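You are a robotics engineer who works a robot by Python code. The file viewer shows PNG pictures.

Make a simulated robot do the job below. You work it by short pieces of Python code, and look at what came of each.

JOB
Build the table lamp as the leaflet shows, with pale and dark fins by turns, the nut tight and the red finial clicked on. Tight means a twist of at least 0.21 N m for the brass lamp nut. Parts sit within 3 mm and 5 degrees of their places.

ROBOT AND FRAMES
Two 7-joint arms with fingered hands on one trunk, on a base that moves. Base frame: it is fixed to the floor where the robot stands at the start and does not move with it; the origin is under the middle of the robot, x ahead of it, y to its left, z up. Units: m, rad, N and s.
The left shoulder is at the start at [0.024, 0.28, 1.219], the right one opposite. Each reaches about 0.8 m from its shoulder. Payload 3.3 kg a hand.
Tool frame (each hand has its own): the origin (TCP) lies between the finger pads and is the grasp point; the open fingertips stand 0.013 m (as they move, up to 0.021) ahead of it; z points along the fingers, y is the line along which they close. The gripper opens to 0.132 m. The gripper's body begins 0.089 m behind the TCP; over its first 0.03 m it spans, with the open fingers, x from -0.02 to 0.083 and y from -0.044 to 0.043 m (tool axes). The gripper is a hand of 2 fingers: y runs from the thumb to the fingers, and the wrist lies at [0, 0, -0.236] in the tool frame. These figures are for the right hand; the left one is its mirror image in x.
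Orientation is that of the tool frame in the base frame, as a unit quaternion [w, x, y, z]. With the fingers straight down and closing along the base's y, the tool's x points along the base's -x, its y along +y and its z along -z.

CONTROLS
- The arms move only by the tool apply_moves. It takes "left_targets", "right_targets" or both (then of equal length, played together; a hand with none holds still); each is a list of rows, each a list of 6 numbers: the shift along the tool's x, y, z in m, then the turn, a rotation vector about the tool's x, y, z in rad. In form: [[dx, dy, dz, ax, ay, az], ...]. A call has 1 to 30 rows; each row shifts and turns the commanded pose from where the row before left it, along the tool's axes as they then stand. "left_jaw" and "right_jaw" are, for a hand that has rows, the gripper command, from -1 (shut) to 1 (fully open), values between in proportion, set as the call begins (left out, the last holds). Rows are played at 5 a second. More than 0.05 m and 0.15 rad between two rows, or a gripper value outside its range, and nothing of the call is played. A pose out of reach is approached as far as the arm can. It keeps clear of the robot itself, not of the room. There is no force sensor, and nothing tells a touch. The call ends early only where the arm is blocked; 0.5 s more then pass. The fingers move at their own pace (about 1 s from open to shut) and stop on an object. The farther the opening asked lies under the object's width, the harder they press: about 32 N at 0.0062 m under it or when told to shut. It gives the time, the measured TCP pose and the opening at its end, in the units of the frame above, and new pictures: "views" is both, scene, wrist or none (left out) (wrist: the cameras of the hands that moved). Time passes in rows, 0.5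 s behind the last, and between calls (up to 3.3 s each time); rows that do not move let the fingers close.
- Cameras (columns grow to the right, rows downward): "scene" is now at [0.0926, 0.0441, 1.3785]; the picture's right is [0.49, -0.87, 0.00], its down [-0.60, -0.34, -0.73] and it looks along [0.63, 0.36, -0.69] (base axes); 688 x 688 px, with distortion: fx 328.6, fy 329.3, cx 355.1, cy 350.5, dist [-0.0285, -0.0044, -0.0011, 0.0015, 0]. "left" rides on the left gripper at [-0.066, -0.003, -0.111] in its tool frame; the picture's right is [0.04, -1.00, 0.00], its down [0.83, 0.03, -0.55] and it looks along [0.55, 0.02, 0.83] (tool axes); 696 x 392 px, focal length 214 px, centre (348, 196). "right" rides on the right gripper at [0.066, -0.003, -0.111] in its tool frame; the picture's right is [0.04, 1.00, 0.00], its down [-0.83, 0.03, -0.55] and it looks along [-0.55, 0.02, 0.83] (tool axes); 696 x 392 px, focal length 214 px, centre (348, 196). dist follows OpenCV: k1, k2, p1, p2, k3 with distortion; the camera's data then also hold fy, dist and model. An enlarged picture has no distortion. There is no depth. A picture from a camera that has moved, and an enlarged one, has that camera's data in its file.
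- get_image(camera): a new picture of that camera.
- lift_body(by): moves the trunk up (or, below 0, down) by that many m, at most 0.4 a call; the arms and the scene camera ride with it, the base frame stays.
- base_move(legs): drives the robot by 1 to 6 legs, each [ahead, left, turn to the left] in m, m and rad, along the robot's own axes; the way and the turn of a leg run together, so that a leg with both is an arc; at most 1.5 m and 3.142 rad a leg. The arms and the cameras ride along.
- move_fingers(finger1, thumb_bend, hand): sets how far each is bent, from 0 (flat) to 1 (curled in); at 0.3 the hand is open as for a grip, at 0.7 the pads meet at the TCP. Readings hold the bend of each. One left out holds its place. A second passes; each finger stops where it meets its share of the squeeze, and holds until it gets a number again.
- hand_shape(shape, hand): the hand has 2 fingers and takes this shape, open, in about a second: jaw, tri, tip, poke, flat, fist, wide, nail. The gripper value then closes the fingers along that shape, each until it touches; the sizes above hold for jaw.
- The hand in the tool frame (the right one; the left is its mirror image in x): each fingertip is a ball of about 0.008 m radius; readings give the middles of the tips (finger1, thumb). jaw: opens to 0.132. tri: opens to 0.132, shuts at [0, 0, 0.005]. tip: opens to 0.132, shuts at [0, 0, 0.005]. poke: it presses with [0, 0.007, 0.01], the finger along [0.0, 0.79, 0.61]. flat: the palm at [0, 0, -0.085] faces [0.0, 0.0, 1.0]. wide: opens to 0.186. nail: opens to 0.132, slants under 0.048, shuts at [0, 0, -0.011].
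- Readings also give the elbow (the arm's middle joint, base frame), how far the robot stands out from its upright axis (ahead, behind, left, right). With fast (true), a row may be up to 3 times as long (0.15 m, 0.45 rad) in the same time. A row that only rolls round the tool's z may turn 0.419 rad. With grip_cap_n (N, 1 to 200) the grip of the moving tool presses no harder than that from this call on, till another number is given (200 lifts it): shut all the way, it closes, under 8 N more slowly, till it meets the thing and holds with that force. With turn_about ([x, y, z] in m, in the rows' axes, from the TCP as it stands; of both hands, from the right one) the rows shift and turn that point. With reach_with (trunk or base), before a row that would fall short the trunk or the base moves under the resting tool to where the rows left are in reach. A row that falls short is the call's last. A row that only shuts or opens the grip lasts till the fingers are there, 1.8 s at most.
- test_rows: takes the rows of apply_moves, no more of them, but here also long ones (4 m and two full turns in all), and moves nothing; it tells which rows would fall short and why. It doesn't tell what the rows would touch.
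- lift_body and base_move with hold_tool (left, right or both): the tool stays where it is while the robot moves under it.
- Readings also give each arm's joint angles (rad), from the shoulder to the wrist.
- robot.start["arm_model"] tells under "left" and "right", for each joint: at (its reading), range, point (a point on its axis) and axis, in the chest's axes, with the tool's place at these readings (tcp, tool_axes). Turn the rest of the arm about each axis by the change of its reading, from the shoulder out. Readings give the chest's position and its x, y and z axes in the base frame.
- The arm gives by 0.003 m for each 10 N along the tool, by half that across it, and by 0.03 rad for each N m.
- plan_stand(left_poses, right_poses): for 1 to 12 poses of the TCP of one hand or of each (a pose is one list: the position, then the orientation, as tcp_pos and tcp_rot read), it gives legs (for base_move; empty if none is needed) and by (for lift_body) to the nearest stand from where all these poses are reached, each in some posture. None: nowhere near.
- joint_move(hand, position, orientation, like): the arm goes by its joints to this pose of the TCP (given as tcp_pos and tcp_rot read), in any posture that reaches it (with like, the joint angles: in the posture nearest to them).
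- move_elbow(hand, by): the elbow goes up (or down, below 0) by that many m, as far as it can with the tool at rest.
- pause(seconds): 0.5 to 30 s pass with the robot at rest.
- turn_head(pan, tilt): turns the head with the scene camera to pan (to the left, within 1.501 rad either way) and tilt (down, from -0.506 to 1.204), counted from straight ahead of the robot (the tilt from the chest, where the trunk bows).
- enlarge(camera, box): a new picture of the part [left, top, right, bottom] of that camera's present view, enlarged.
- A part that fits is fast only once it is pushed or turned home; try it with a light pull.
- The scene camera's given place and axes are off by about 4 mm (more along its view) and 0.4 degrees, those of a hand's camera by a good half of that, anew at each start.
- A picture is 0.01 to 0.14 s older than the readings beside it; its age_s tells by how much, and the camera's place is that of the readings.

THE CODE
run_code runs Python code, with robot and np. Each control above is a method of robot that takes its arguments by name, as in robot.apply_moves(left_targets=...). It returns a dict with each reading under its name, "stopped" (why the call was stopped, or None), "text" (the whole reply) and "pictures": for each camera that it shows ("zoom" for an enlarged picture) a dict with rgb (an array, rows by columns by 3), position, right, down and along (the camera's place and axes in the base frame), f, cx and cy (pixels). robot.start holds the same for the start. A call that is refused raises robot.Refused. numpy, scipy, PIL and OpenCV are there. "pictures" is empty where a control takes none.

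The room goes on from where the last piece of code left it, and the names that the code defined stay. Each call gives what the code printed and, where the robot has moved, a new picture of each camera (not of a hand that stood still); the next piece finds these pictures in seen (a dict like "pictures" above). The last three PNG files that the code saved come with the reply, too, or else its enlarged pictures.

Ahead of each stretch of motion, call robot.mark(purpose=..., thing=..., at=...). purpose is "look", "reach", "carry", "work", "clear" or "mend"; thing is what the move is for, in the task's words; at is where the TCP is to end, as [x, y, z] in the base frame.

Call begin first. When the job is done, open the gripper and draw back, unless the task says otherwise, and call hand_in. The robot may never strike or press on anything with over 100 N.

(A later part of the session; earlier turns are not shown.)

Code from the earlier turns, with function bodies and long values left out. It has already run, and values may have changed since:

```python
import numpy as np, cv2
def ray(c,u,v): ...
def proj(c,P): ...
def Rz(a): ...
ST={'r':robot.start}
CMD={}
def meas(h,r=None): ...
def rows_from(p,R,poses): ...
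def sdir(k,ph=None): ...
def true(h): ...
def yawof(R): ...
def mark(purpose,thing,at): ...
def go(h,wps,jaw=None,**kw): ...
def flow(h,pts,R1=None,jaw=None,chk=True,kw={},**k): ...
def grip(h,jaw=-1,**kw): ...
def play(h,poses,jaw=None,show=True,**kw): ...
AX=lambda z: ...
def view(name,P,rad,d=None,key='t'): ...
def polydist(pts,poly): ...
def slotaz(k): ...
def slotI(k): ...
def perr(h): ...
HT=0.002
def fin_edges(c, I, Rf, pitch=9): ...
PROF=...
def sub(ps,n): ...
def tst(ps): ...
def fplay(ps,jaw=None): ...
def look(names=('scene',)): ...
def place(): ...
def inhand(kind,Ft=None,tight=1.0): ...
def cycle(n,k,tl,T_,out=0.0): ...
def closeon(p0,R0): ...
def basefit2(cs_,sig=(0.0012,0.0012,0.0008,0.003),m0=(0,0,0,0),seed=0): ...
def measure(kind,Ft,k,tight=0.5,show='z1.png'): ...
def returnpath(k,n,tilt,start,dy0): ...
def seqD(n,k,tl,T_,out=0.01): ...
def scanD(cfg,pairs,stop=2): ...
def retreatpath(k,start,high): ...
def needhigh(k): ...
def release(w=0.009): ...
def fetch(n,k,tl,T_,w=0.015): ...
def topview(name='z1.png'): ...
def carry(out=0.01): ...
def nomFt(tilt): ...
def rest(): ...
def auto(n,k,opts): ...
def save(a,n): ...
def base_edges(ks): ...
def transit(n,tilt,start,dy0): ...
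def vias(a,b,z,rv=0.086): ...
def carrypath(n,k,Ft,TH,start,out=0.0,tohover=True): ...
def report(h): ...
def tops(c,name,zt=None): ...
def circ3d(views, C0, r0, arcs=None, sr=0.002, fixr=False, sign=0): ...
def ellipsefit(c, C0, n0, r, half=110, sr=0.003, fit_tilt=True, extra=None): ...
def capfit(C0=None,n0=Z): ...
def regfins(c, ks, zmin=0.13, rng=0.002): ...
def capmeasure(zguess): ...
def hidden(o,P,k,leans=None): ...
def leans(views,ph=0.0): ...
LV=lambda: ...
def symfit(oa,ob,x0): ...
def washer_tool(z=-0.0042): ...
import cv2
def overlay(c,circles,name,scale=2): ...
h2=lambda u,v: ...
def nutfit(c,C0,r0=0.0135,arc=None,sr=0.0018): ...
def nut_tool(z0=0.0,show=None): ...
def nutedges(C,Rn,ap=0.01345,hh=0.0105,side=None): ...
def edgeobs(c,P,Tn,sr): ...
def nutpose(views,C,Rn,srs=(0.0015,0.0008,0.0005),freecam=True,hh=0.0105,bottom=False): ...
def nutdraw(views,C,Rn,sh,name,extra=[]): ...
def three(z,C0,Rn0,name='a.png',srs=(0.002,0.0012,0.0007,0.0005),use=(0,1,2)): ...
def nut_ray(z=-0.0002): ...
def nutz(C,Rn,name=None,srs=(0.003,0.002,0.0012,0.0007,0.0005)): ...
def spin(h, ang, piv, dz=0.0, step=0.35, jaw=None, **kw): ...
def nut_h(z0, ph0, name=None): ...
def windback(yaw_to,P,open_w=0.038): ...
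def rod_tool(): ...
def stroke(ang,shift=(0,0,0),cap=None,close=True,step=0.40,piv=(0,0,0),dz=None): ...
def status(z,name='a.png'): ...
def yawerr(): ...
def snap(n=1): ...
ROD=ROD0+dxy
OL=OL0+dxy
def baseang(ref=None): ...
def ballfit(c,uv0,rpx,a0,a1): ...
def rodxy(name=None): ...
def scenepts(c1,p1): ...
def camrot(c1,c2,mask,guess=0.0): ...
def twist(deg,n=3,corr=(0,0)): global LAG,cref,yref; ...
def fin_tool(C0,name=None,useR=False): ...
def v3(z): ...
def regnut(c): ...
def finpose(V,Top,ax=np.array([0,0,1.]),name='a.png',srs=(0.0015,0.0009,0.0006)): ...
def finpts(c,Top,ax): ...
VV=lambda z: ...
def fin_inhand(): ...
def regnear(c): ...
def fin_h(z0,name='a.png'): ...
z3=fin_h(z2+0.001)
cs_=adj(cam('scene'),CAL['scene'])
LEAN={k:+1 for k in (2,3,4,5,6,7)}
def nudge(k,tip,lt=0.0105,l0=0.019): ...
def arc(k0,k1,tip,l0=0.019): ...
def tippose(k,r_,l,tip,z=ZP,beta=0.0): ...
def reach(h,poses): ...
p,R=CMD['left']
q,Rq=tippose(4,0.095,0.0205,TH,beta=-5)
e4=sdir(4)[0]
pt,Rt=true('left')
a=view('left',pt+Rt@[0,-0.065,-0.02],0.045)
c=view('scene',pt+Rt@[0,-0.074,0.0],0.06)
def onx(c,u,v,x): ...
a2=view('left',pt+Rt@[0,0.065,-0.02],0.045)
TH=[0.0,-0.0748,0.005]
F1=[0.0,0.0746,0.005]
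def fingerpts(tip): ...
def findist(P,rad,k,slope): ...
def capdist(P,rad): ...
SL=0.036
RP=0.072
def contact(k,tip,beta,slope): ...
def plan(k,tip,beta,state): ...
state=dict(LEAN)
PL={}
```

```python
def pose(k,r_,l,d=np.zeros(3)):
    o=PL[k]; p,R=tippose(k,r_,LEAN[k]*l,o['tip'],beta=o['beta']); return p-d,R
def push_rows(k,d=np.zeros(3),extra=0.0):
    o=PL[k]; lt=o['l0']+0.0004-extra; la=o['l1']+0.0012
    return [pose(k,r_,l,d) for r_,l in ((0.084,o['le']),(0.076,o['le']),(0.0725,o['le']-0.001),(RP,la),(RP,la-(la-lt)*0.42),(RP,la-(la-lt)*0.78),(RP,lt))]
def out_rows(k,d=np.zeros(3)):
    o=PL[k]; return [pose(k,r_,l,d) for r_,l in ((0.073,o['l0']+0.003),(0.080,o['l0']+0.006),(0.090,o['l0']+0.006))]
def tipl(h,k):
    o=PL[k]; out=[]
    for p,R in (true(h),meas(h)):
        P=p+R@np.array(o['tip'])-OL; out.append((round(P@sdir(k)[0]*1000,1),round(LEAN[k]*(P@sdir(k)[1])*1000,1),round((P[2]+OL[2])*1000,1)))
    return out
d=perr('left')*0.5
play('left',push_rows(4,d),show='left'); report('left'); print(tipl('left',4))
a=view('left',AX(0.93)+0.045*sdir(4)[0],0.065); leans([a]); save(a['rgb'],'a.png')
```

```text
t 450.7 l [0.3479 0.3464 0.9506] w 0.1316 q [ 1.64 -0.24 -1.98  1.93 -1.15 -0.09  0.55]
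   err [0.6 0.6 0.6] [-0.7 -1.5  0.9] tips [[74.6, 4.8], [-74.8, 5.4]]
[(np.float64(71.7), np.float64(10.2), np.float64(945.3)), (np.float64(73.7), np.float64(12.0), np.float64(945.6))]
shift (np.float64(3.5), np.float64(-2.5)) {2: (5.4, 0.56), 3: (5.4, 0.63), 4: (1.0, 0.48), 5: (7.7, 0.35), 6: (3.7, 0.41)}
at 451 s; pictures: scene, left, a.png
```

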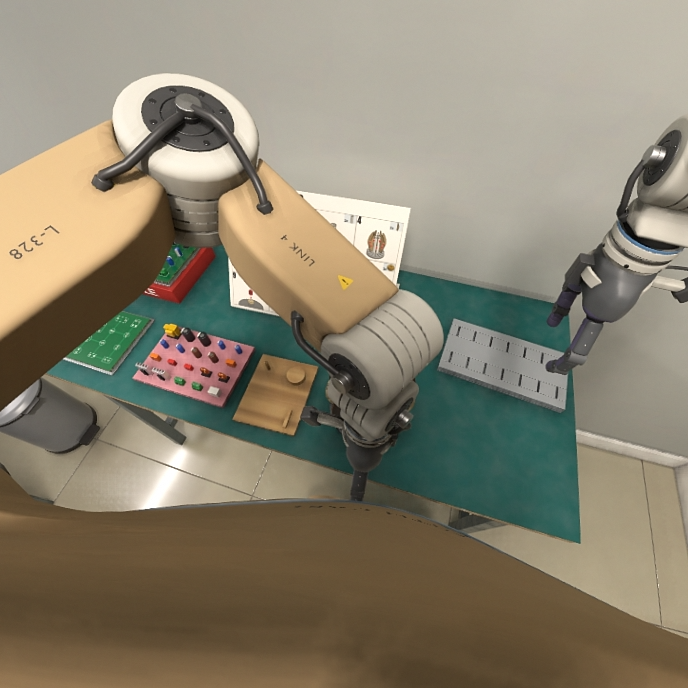

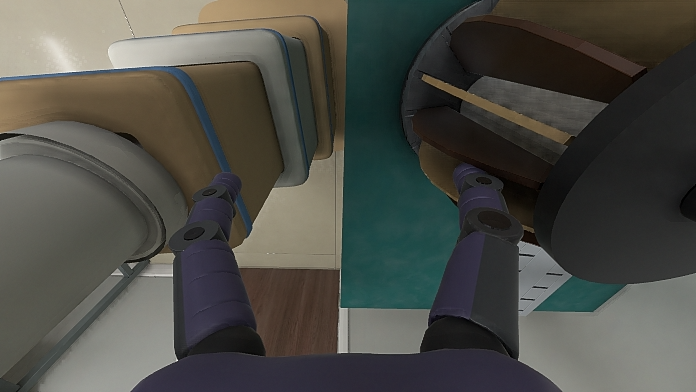

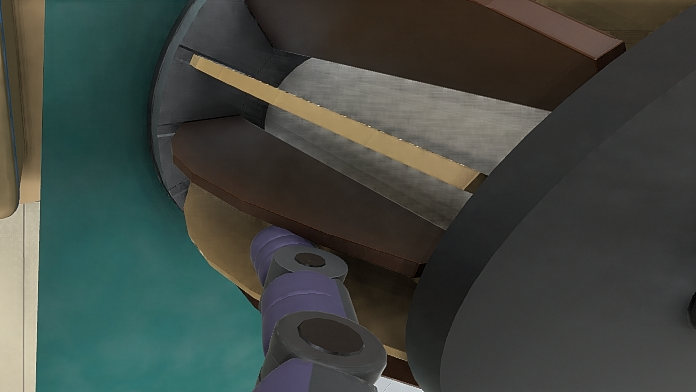

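```python
def arc_rows(h,start,k1,d=np.zeros(3),bulge=0.003):
    o=PL[k1]; tip=np.array(o['tip']); p0,R0=start; p1,R1=pose(k1,0.091,o['le'],d)
    t0,t1=p0+R0@tip,p1+R1@tip; dy=(yawof(R1)-yawof(R0)+np.pi)%(2*np.pi)-np.pi
    a0=np.arctan2(*(t0-ROD)[1::-1]); da=(np.arctan2(*(t1-ROD)[1::-1])-a0+np.pi)%(2*np.pi)-np.pi; r0,r1=np.linalg.norm((t0-ROD)[:2]),np.linalg.norm((t1-ROD)[:2])
    n=int(np.ceil(max(abs(dy)/0.115,abs(da)/0.16)))+1; w=np.ones(n); w[0]=w[-1]=0.55; out=[]
    for x in np.cumsum(w)/w.sum():
        R=Rz(dy*x)@R0; r_=r0+(r1-r0)*x+bulge*np.sin(np.pi*x); P=AX(t0[2]+(t1[2]-t0[2])*x)+r_*np.array([np.cos(a0+da*x),np.sin(a0+da*x),0]); out.append((P-R@tip,R))
    return out
def clear_check(h,ps,tip,state,skip=None):
    Q,rad=fingerpts(tip); m=[]
    for p,R in ps:
        P=p+Q@R.T; m.append(min(min(findist(P,rad,j,state.get(j,0)*SL) for j in range(14) if j!=skip),capdist(P,rad)))
    return round(min(m)*1000,1)
STATE=dict(LEAN); STATE[4]=0
def nextfin(h,k0,k1,d=None,name='a.png',extra=0.0):
    d=np.zeros(3) if d is None else d
    o=out_rows(k0,d) if k0 is not None else []; a_=arc_rows(h,o[-1] if o else CMD[h],k1,d); pu=push_rows(k1,d,extra); ps=o+a_+pu
    print('gap on the way',clear_check(h,o[1:]+a_,PL[k1]['tip'],STATE),len(ps))
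    t=robot.test_rows(**{h+'_targets':rows_from(*CMD[h],ps)})['text']
    if 'every row is in reach' not in t: print(t); raise RuntimeError('reach')
    mark('mend','fins',ps[-1][0]); play(h,ps,show=h); report(h); print(tipl(h,k1)); STATE[k1]=0
    a=view(h,AX(0.93)+0.035*sdir(k1)[0],0.075); leans([a]); save(a['rgb'],name)
nextfin('left',4,3)
leans([view('right',AX(0.905),0.085)])
```

```text
gap on the way 7.2 15
t 454.3 l [0.3344 0.4069 0.951 ] w 0.1316 q [ 1.67 -0.05 -2.05  2.12 -1.11 -0.16  0.16]
   err [0.1 0.1 1. ] [-0.4  1.2  1. ] tips [[74.6, 4.8], [-74.8, 5.4]]
[(np.float64(71.8), np.float64(10.5), np.float64(946.0)), (np.float64(72.4), np.float64(9.7), np.float64(945.9))]
shift (np.float64(2.5), np.float64(2.5)) {1: (0.0, 0.63), 2: (6.0, 0.54), 3: (-0.7, 0.56), 4: (6.0, 0.37), 5: (4.4, 0.42)}
shift (np.float64(-3.0), np.float64(-0.5)) {4: (4.7, 0.33), 5: (0.7, 0.44), 6: (5.7, 0.48), 7: (5.7, 0.59), 8: (0.0, 0.53), 9: (-5.7, 0.51), 10: (-5.4, 0.42), 11: (-6.7, 0.52)}
at 454 s; pictures: scene, left, a.png
```

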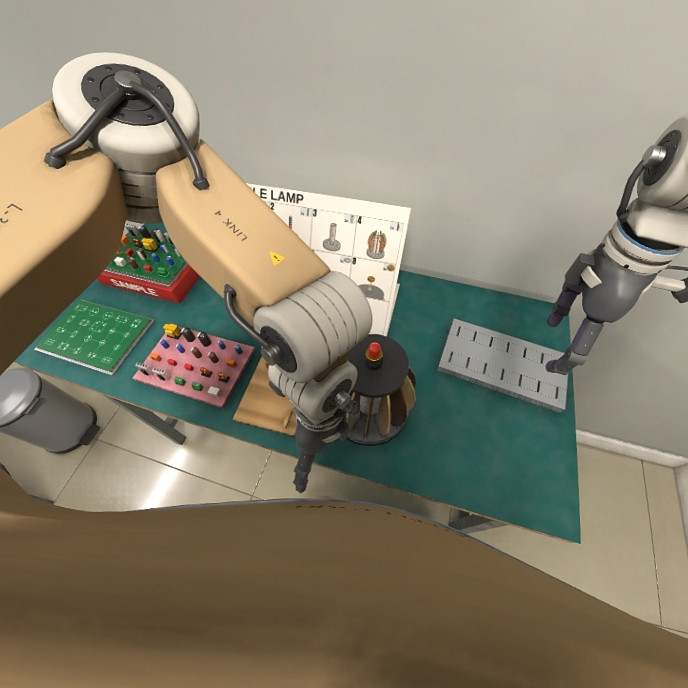

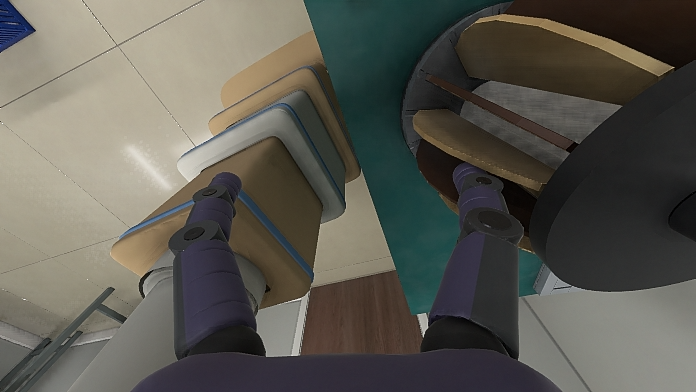

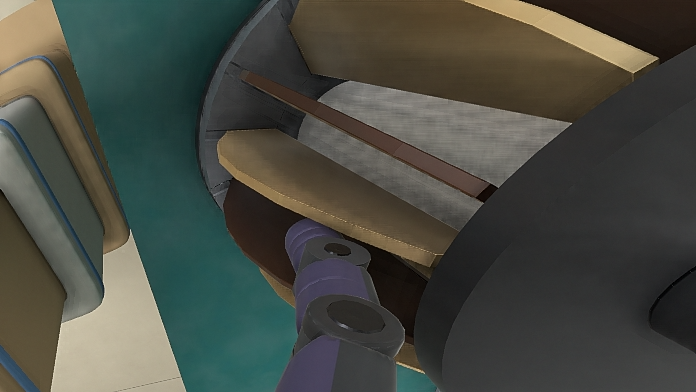

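```python
c=view('scene',AX(0.9),0.105); leans([c])
def drawfins(c,ks,name,slopes=None,scale=2):
    im=cv2.resize(np.ascontiguousarray(c['rgb']),None,fx=scale,fy=scale,interpolation=cv2.INTER_CUBIC); o=np.array(c['position'])
    for k in ks:
        I,Rf=slotI(k)-0.0001*sdir(k)[0],Rz(slotaz(k))
        for q,nn,sil,_ in fin_edges(c,I,Rf,10):
            P=I+Rf@q
            if q[0]<0.015 or q[2]<0 or hidden(o,P,k): continue
            u,v=proj(c,P)[0]; cv2.circle(im,(int((u+.5)*scale),int((v+.5)*scale)),1,(0,255,0),-1)
    save(im,name)
drawfins(c,[4,5,6],'a.png')
```

```text
shift (np.float64(2.5), np.float64(-3.5)) {0: (-2.4, 0.3), 1: (-7.7, 0.32), 2: (7.4, 0.32), 3: (-0.7, 0.34), 4: (5.4, 0.57), 5: (5.4, 0.57), 6: (5.0, 0.47), 7: (5.0, 0.48), 8: (0.0, 0.5)}
at 454 s; pictures: a.png
```

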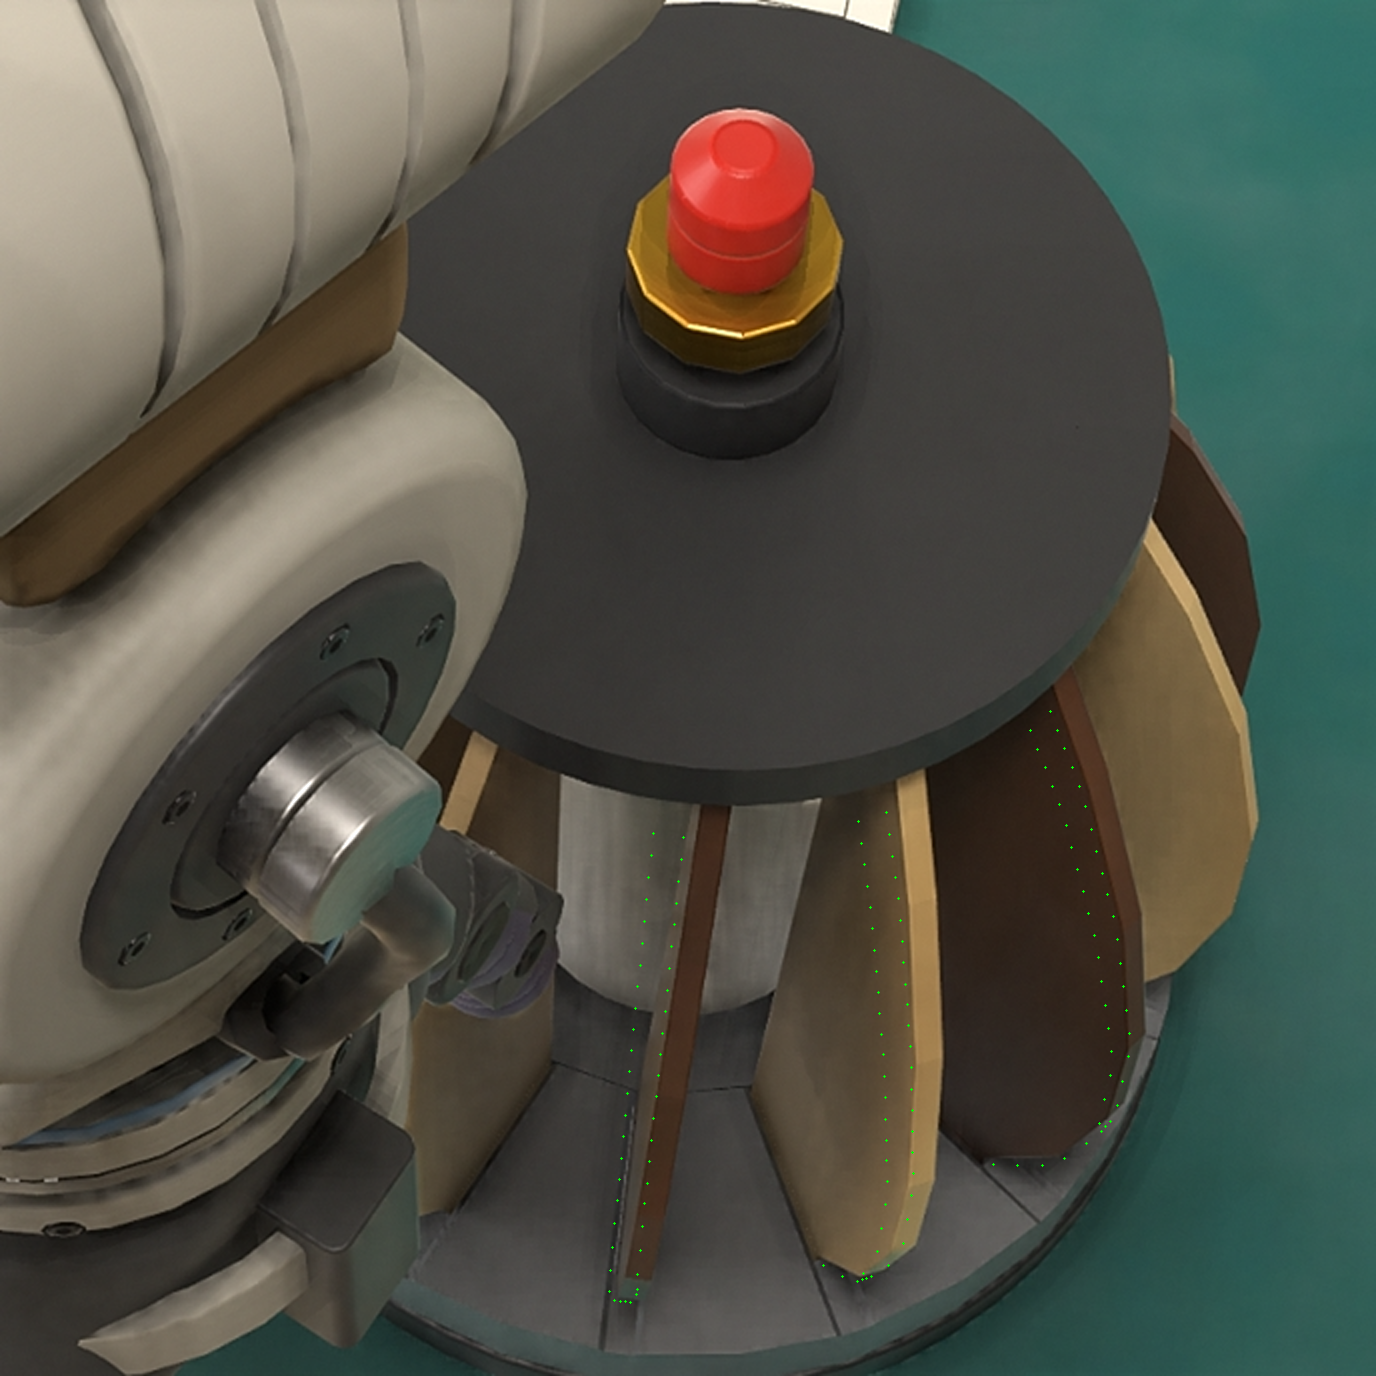

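```python
STATE[4]=1
nextfin('left',3,2,extra=0.0008)
c=view('scene',AX(0.9),0.105); leans([c]); drawfins(c,[2,3,4,5],'b.png',scale=1)
```

```text
gap on the way 7.2 15
t 457.9 l [0.3442 0.4653 0.9513] w 0.1316 q [ 1.7   0.14 -2.14  2.14 -1.03 -0.19 -0.39]
   err [0.6 1.1 0. ] [-0.9  0.4  1.3] tips [[74.6, 4.8], [-74.8, 5.4]]
[(np.float64(71.9), np.float64(8.2), np.float64(945.0)), (np.float64(72.8), np.float64(9.5), np.float64(946.3))]
shift (np.float64(1.5), np.float64(-2.0)) {0: (-6.7, 0.37), 1: (-0.3, 0.58), 2: (-2.0, 0.51), 3: (1.0, 0.35), 4: (5.4, 0.3)}
shift (np.float64(1.5), np.float64(-2.5)) {0: (-4.4, 0.33), 1: (0.0, 0.32), 2: (-3.7, 0.38), 3: (-0.7, 0.55), 4: (5.7, 0.64), 5: (5.7, 0.57), 6: (5.4, 0.45), 7: (6.7, 0.45), 8: (-0.3, 0.39)}
at 458 s; pictures: scene, left, a.png, b.png
```

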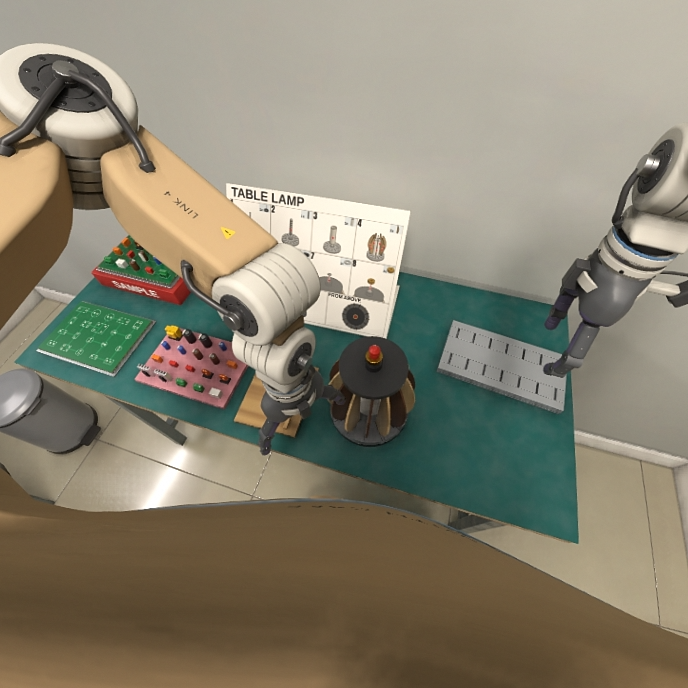

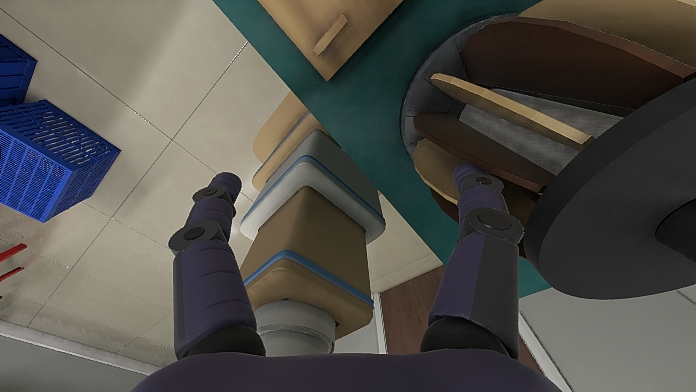

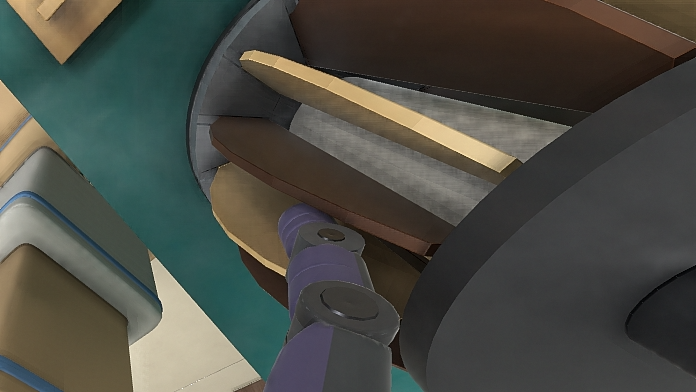

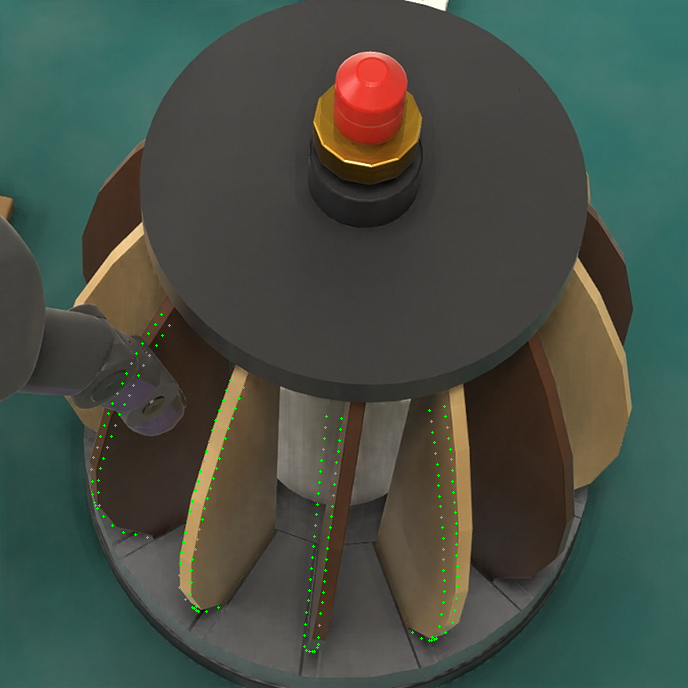

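```python
nextfin('left',2,0,extra=0.0005)
c=view('scene',AX(0.9),0.105); leans([c]); drawfins(c,[1,2,3,4],'b.png',scale=1)
```

```text
gap on the way 7.0 20
t 462.1 l [0.4657 0.5555 0.9485] w 0.1316 q [ 1.7   0.26 -2.2   1.59 -0.97  0.12 -1.96]
   err [ 0.4 -0.6 -0.3] [ 0.6 -0.8 -1.5] tips [[74.6, 4.8], [-74.8, 5.4]]
[(np.float64(71.2), np.float64(10.7), np.float64(944.7)), (np.float64(71.0), np.float64(11.0), np.float64(943.6))]
shift (np.float64(2.0), np.float64(-0.5)) {0: (2.0, 0.36), 1: (2.0, 0.43), 2: (-5.0, 0.16), 12: (-6.4, 0.43), 13: (-6.0, 0.66)}
shift (np.float64(0.5), np.float64(-3.0)) {0: (1.0, 0.41), 1: (0.3, 0.51), 2: (-0.7, 0.42), 3: (-0.3, 0.55), 4: (6.0, 0.65), 5: (6.0, 0.58), 6: (5.7, 0.49), 7: (1.3, 0.35), 8: (3.4, 0.33)}
at 462 s; pictures: scene, left, a.png, b.png
```

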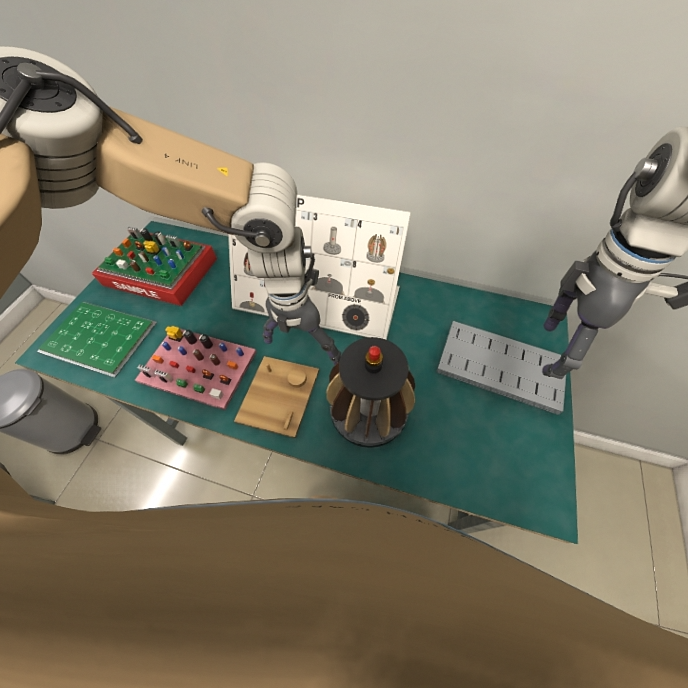

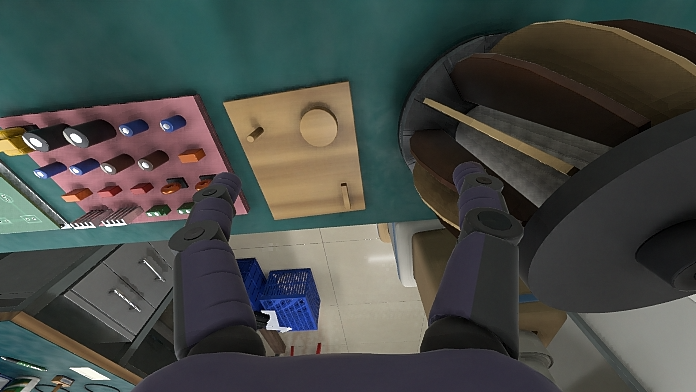

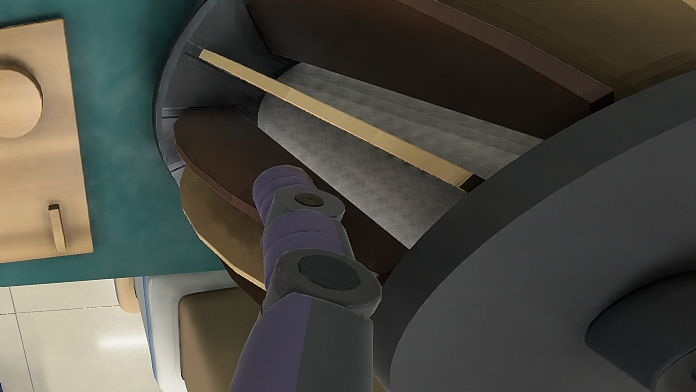

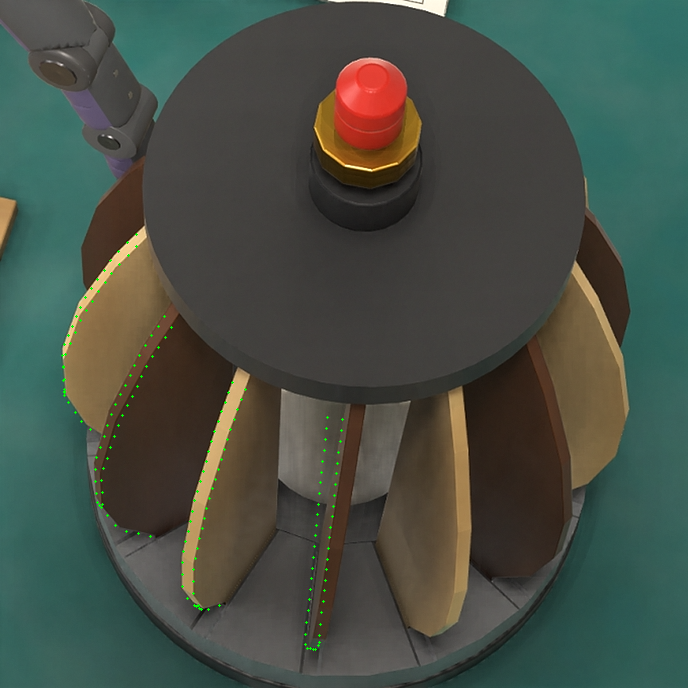

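```python
nextfin('left',0,13,extra=0.0008,name='a.png')
nextfin('left',13,12,extra=0.0008,name='b.png')
for beta in (-50,-58,-66):
    print(beta,reach('left',[tippose(11,r_,-0.022,TH,beta=beta) for r_ in (0.091,0.072)]))
```

```text
gap on the way 7.1 15
t 465.4 l [0.5235 0.5505 0.9494] w 0.1316 q [ 1.67  0.08 -2.24  1.23 -0.96  0.3  -2.45]
   err [ 0.5 -0.   0.7] [ 0.  -0.1 -0.6] tips [[74.6, 4.8], [-74.8, 5.4]]
[(np.float64(72.1), np.float64(10.1), np.float64(945.4)), (np.float64(71.8), np.float64(9.7), np.float64(944.4))]
shift (np.float64(0.0), np.float64(-1.5)) {0: (5.0, 0.34), 1: (-8.4, 0.2), 10: (-3.0, 0.36), 11: (-6.4, 0.47), 12: (-6.0, 0.56), 13: (2.7, 0.41)}
gap on the way 7.2 15
t 469.5 l [0.5573 0.5285 0.9498] w 0.1316 q [ 1.64 -0.08 -2.32  0.97 -0.95  0.45 -2.58]
   err [ 0.5 -0.5  1.1] [-0.1 -1.2 -0.2] tips [[74.6, 4.8], [-74.8, 5.4]]
[(np.float64(71.9), np.float64(11.0), np.float64(945.9)), (np.float64(71.0), np.float64(11.0), np.float64(944.5))]
shift (np.float64(-2.5), np.float64(-3.5)) {0: (8.4, 0.35), 9: (-8.1, 0.22), 10: (-6.7, 0.47), 11: (-6.0, 0.56), 12: (1.7, 0.35), 13: (2.0, 0.39)}
-50  row 1 (row 1: joint 3 at its end (1 is at the shoulder); short by 0.011 m and 0.0 rad; another posture of the arm reaches 
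-58 ok
-66 ok
at 470 s; pictures: scene, left, a.png, b.png
```

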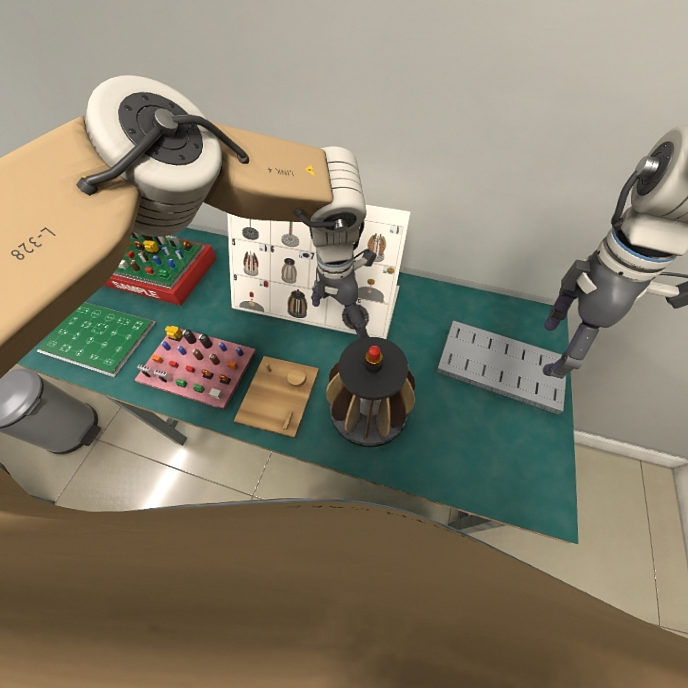

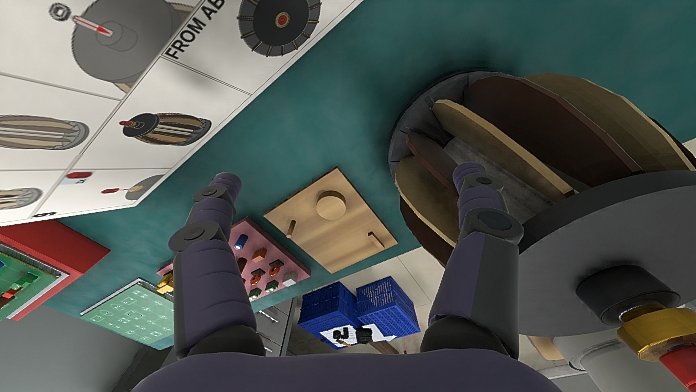

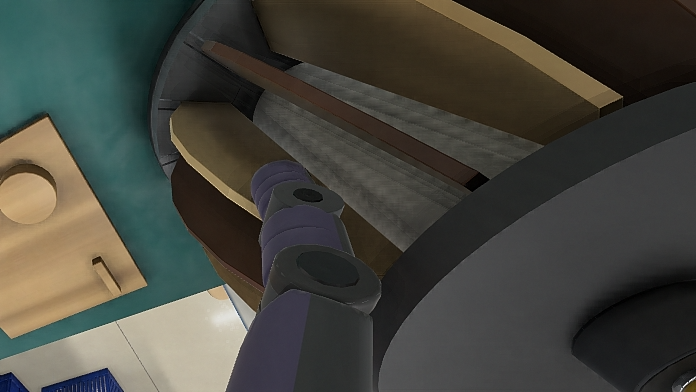

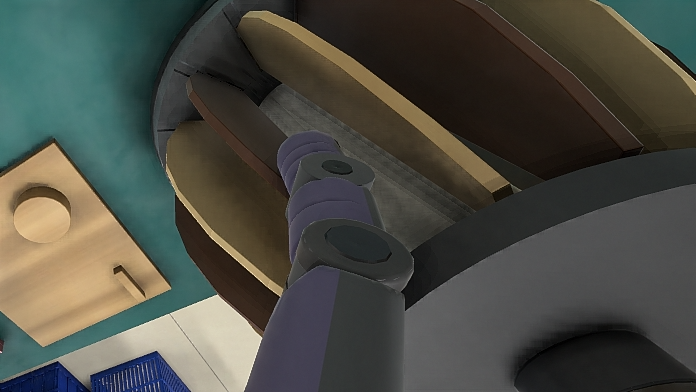

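```python
PL[11]=plan(11,TH,-62,STATE)
nextfin('left',12,11,extra=0.0006,name='a.png')
c=view('scene',AX(0.9),0.105); leans([c]); drawfins(c,[0,1,2,3],'b.png',scale=2)
leans([view('right',AX(0.905),0.085)])
```

```text
11 beta -62 touch 17.1 upright 12.0 entry 23.1 gaps [5.3 5.  7.2] cap 5.9
gap on the way 7.7 15
t 472.8 l [0.5577 0.5019 0.9495] w 0.1316 q [ 1.61 -0.14 -2.22  0.89 -1.06  0.42 -2.44]
   err [ 0.7 -0.4  0.2] [-1.1 -0.4 -0.5] tips [[74.6, 4.8], [-74.8, 5.4]]
[(np.float64(72.4), np.float64(12.5), np.float64(945.0)), (np.float64(70.7), np.float64(11.8), np.float64(944.4))]
shift (np.float64(-4.5), np.float64(-4.5)) {0: (2.4, 0.49), 8: (1.3, 0.28), 9: (-8.4, 0.38), 10: (-7.1, 0.4), 11: (-1.0, 0.48), 12: (-5.4, 0.46), 13: (0.3, 0.51)}
shift (np.float64(0.5), np.float64(-3.0)) {0: (0.3, 0.49), 1: (0.3, 0.51), 2: (0.0, 0.48), 3: (0.0, 0.6), 4: (6.0, 0.64), 5: (6.4, 0.54), 6: (6.0, 0.45), 7: (1.3, 0.32), 8: (4.4, 0.27)}
shift (np.float64(-4.0), np.float64(-2.5)) {4: (3.0, 0.47), 5: (5.0, 0.44), 6: (6.0, 0.48), 7: (6.7, 0.67), 8: (2.0, 0.5), 9: (-8.4, 0.42), 10: (4.0, 0.44), 11: (-8.1, 0.45)}
at 473 s; pictures: scene, left, a.png, b.png
```

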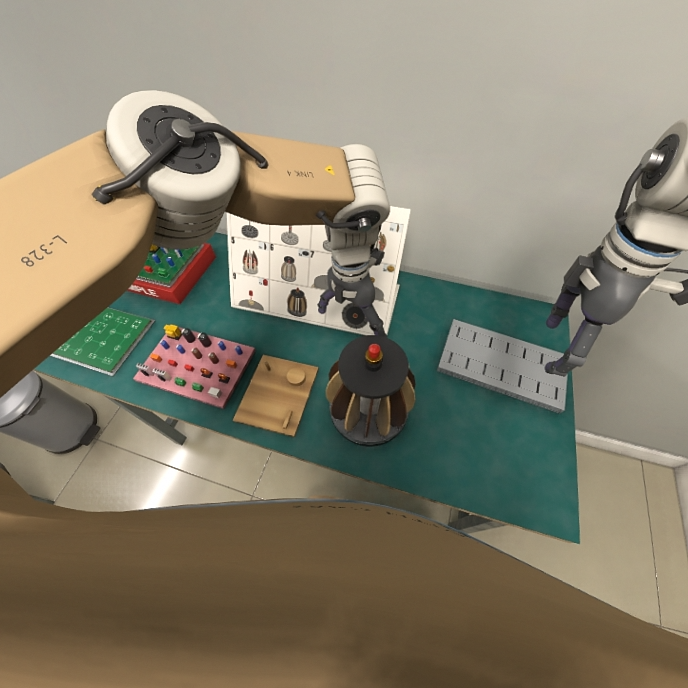

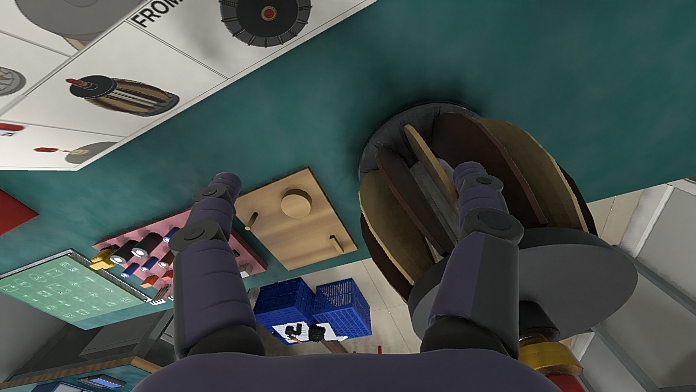

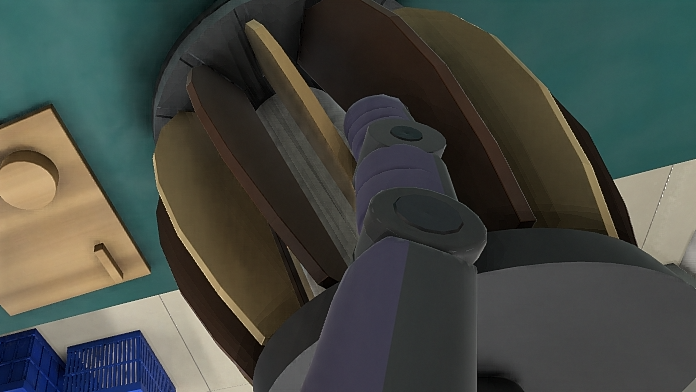

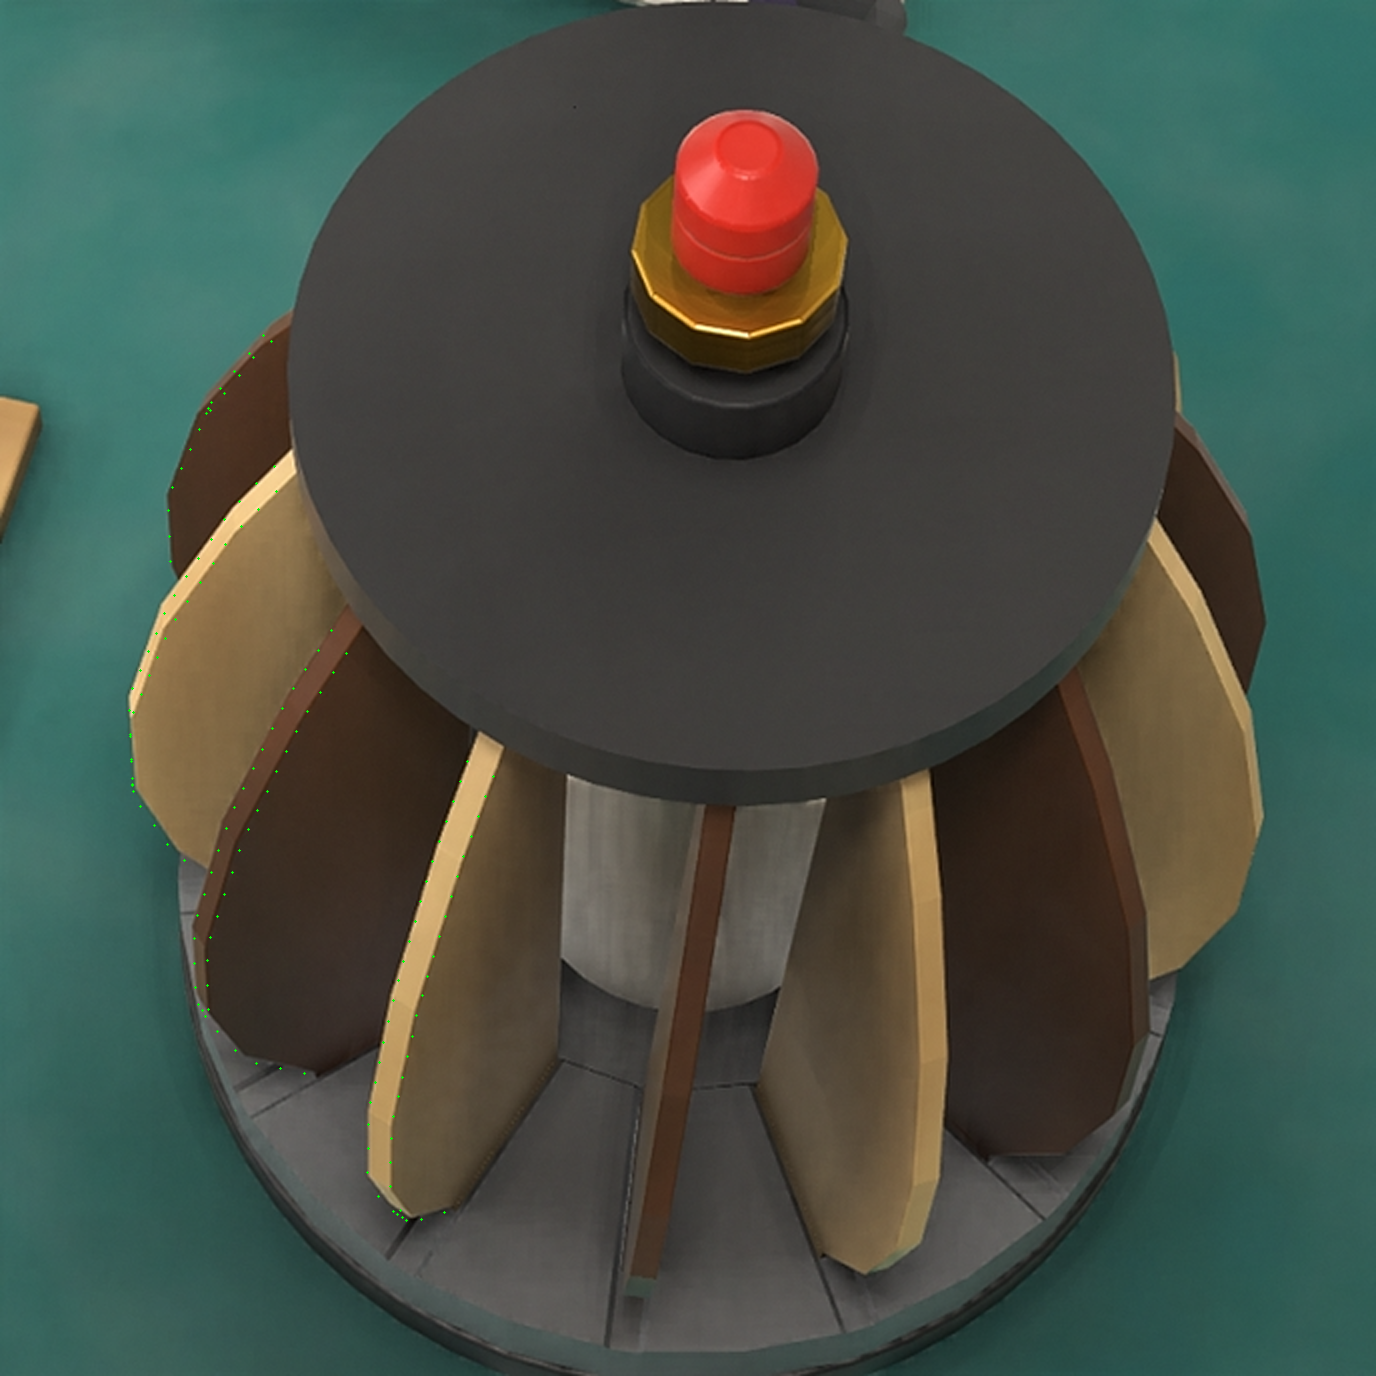

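```python
p,R=CMD['left']; t=sdir(11)[1]
go('left',[(p+0.0015*t,None,dict(n=2))]); print(tipl('left',11))
a=view('left',AX(0.92)+0.035*sdir(12)[0],0.075); leans([a]); drawfins(a,[10,11,12,13],'a.png')
```

```text
t 473.5 l [0.5576 0.5044 0.9482] w 0.1316 q [ 1.61 -0.13 -2.21  0.91 -1.06  0.41 -2.44]
   err [-0.7 -0.1 -0. ] [-0.6  0.7 -1.8] tips [[74.6, 4.8], [-74.8, 5.4]]
[(np.float64(71.3), np.float64(10.2), np.float64(944.8)), (np.float64(71.6), np.float64(9.4), np.float64(943.1))]
shift (np.float64(-3.5), np.float64(-6.0)) {0: (2.7, 0.47), 8: (1.0, 0.41), 9: (-8.4, 0.34), 10: (-7.1, 0.43), 11: (2.7, 0.52), 12: (-5.4, 0.46), 13: (0.3, 0.49)}
at 474 s; pictures: scene, a.png
```

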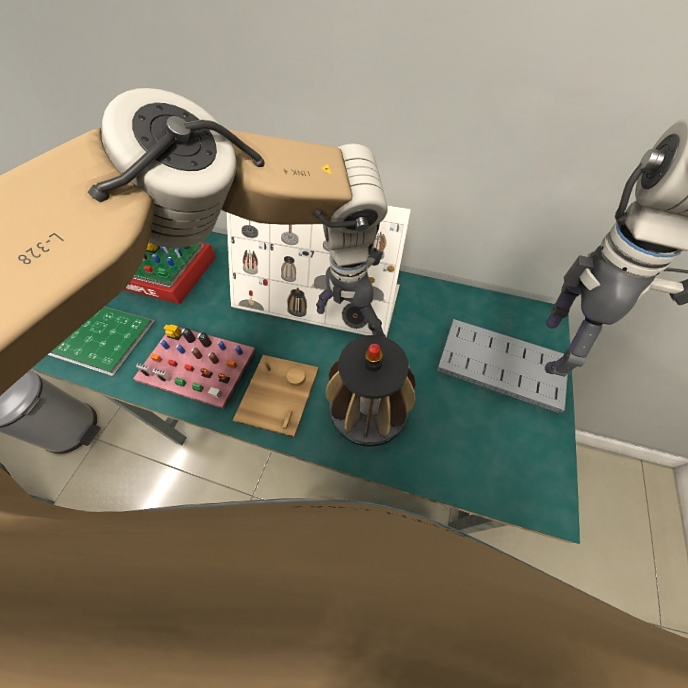

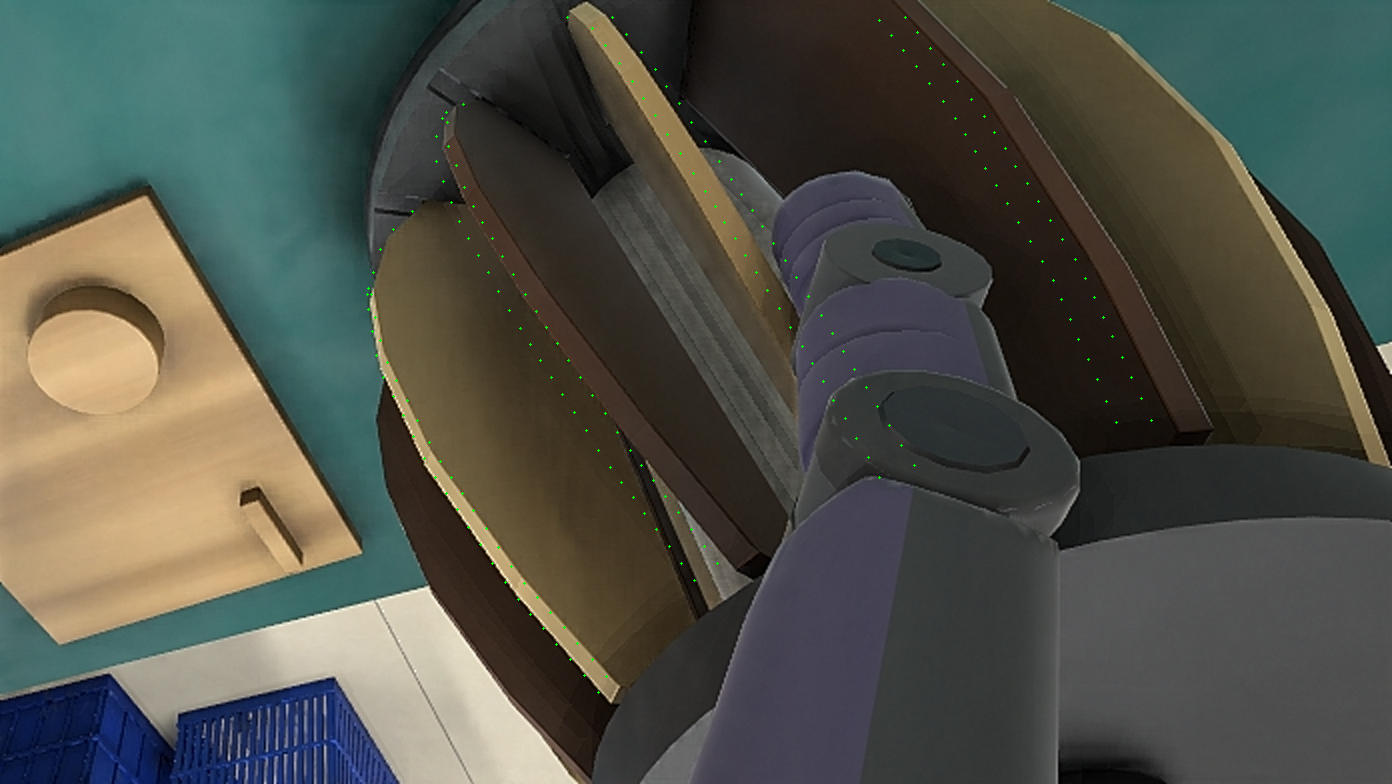

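```python
STATE[12]=-1; STATE[11]=0.3
PL[12]=plan(12,TH,-35,STATE)
nextfin('left',11,12,extra=0.0020,name='a.png'); STATE[11]=0
a=view('left',AX(0.92)+0.035*sdir(12)[0],0.075); drawfins(a,[10,11,12,13],'a.png')
```

```text
12 beta -35 touch 15.8 upright 10.9 entry 18.8 gaps [2.7 2.9 9.9] cap 8.9
gap on the way 10.0 14
t 476.6 l [0.5423 0.5321 0.9498] w 0.1316 q [ 1.64  0.   -2.18  1.07 -1.04  0.33 -2.44]
   err [-0.8 -0.  -0.2] [-1.6 -0.7 -0.2] tips [[74.6, 4.8], [-74.8, 5.4]]
[(np.float64(71.7), np.float64(9.2), np.float64(944.8)), (np.float64(70.5), np.float64(8.8), np.float64(945.1))]
shift (np.float64(-6.5), np.float64(-8.0)) {0: (1.3, 0.31), 1: (1.0, 0.34), 9: (-8.4, 0.39), 10: (-6.7, 0.46), 11: (3.0, 0.55), 12: (3.4, 0.39), 13: (0.3, 0.44)}
at 477 s; pictures: scene, left, a.png
```

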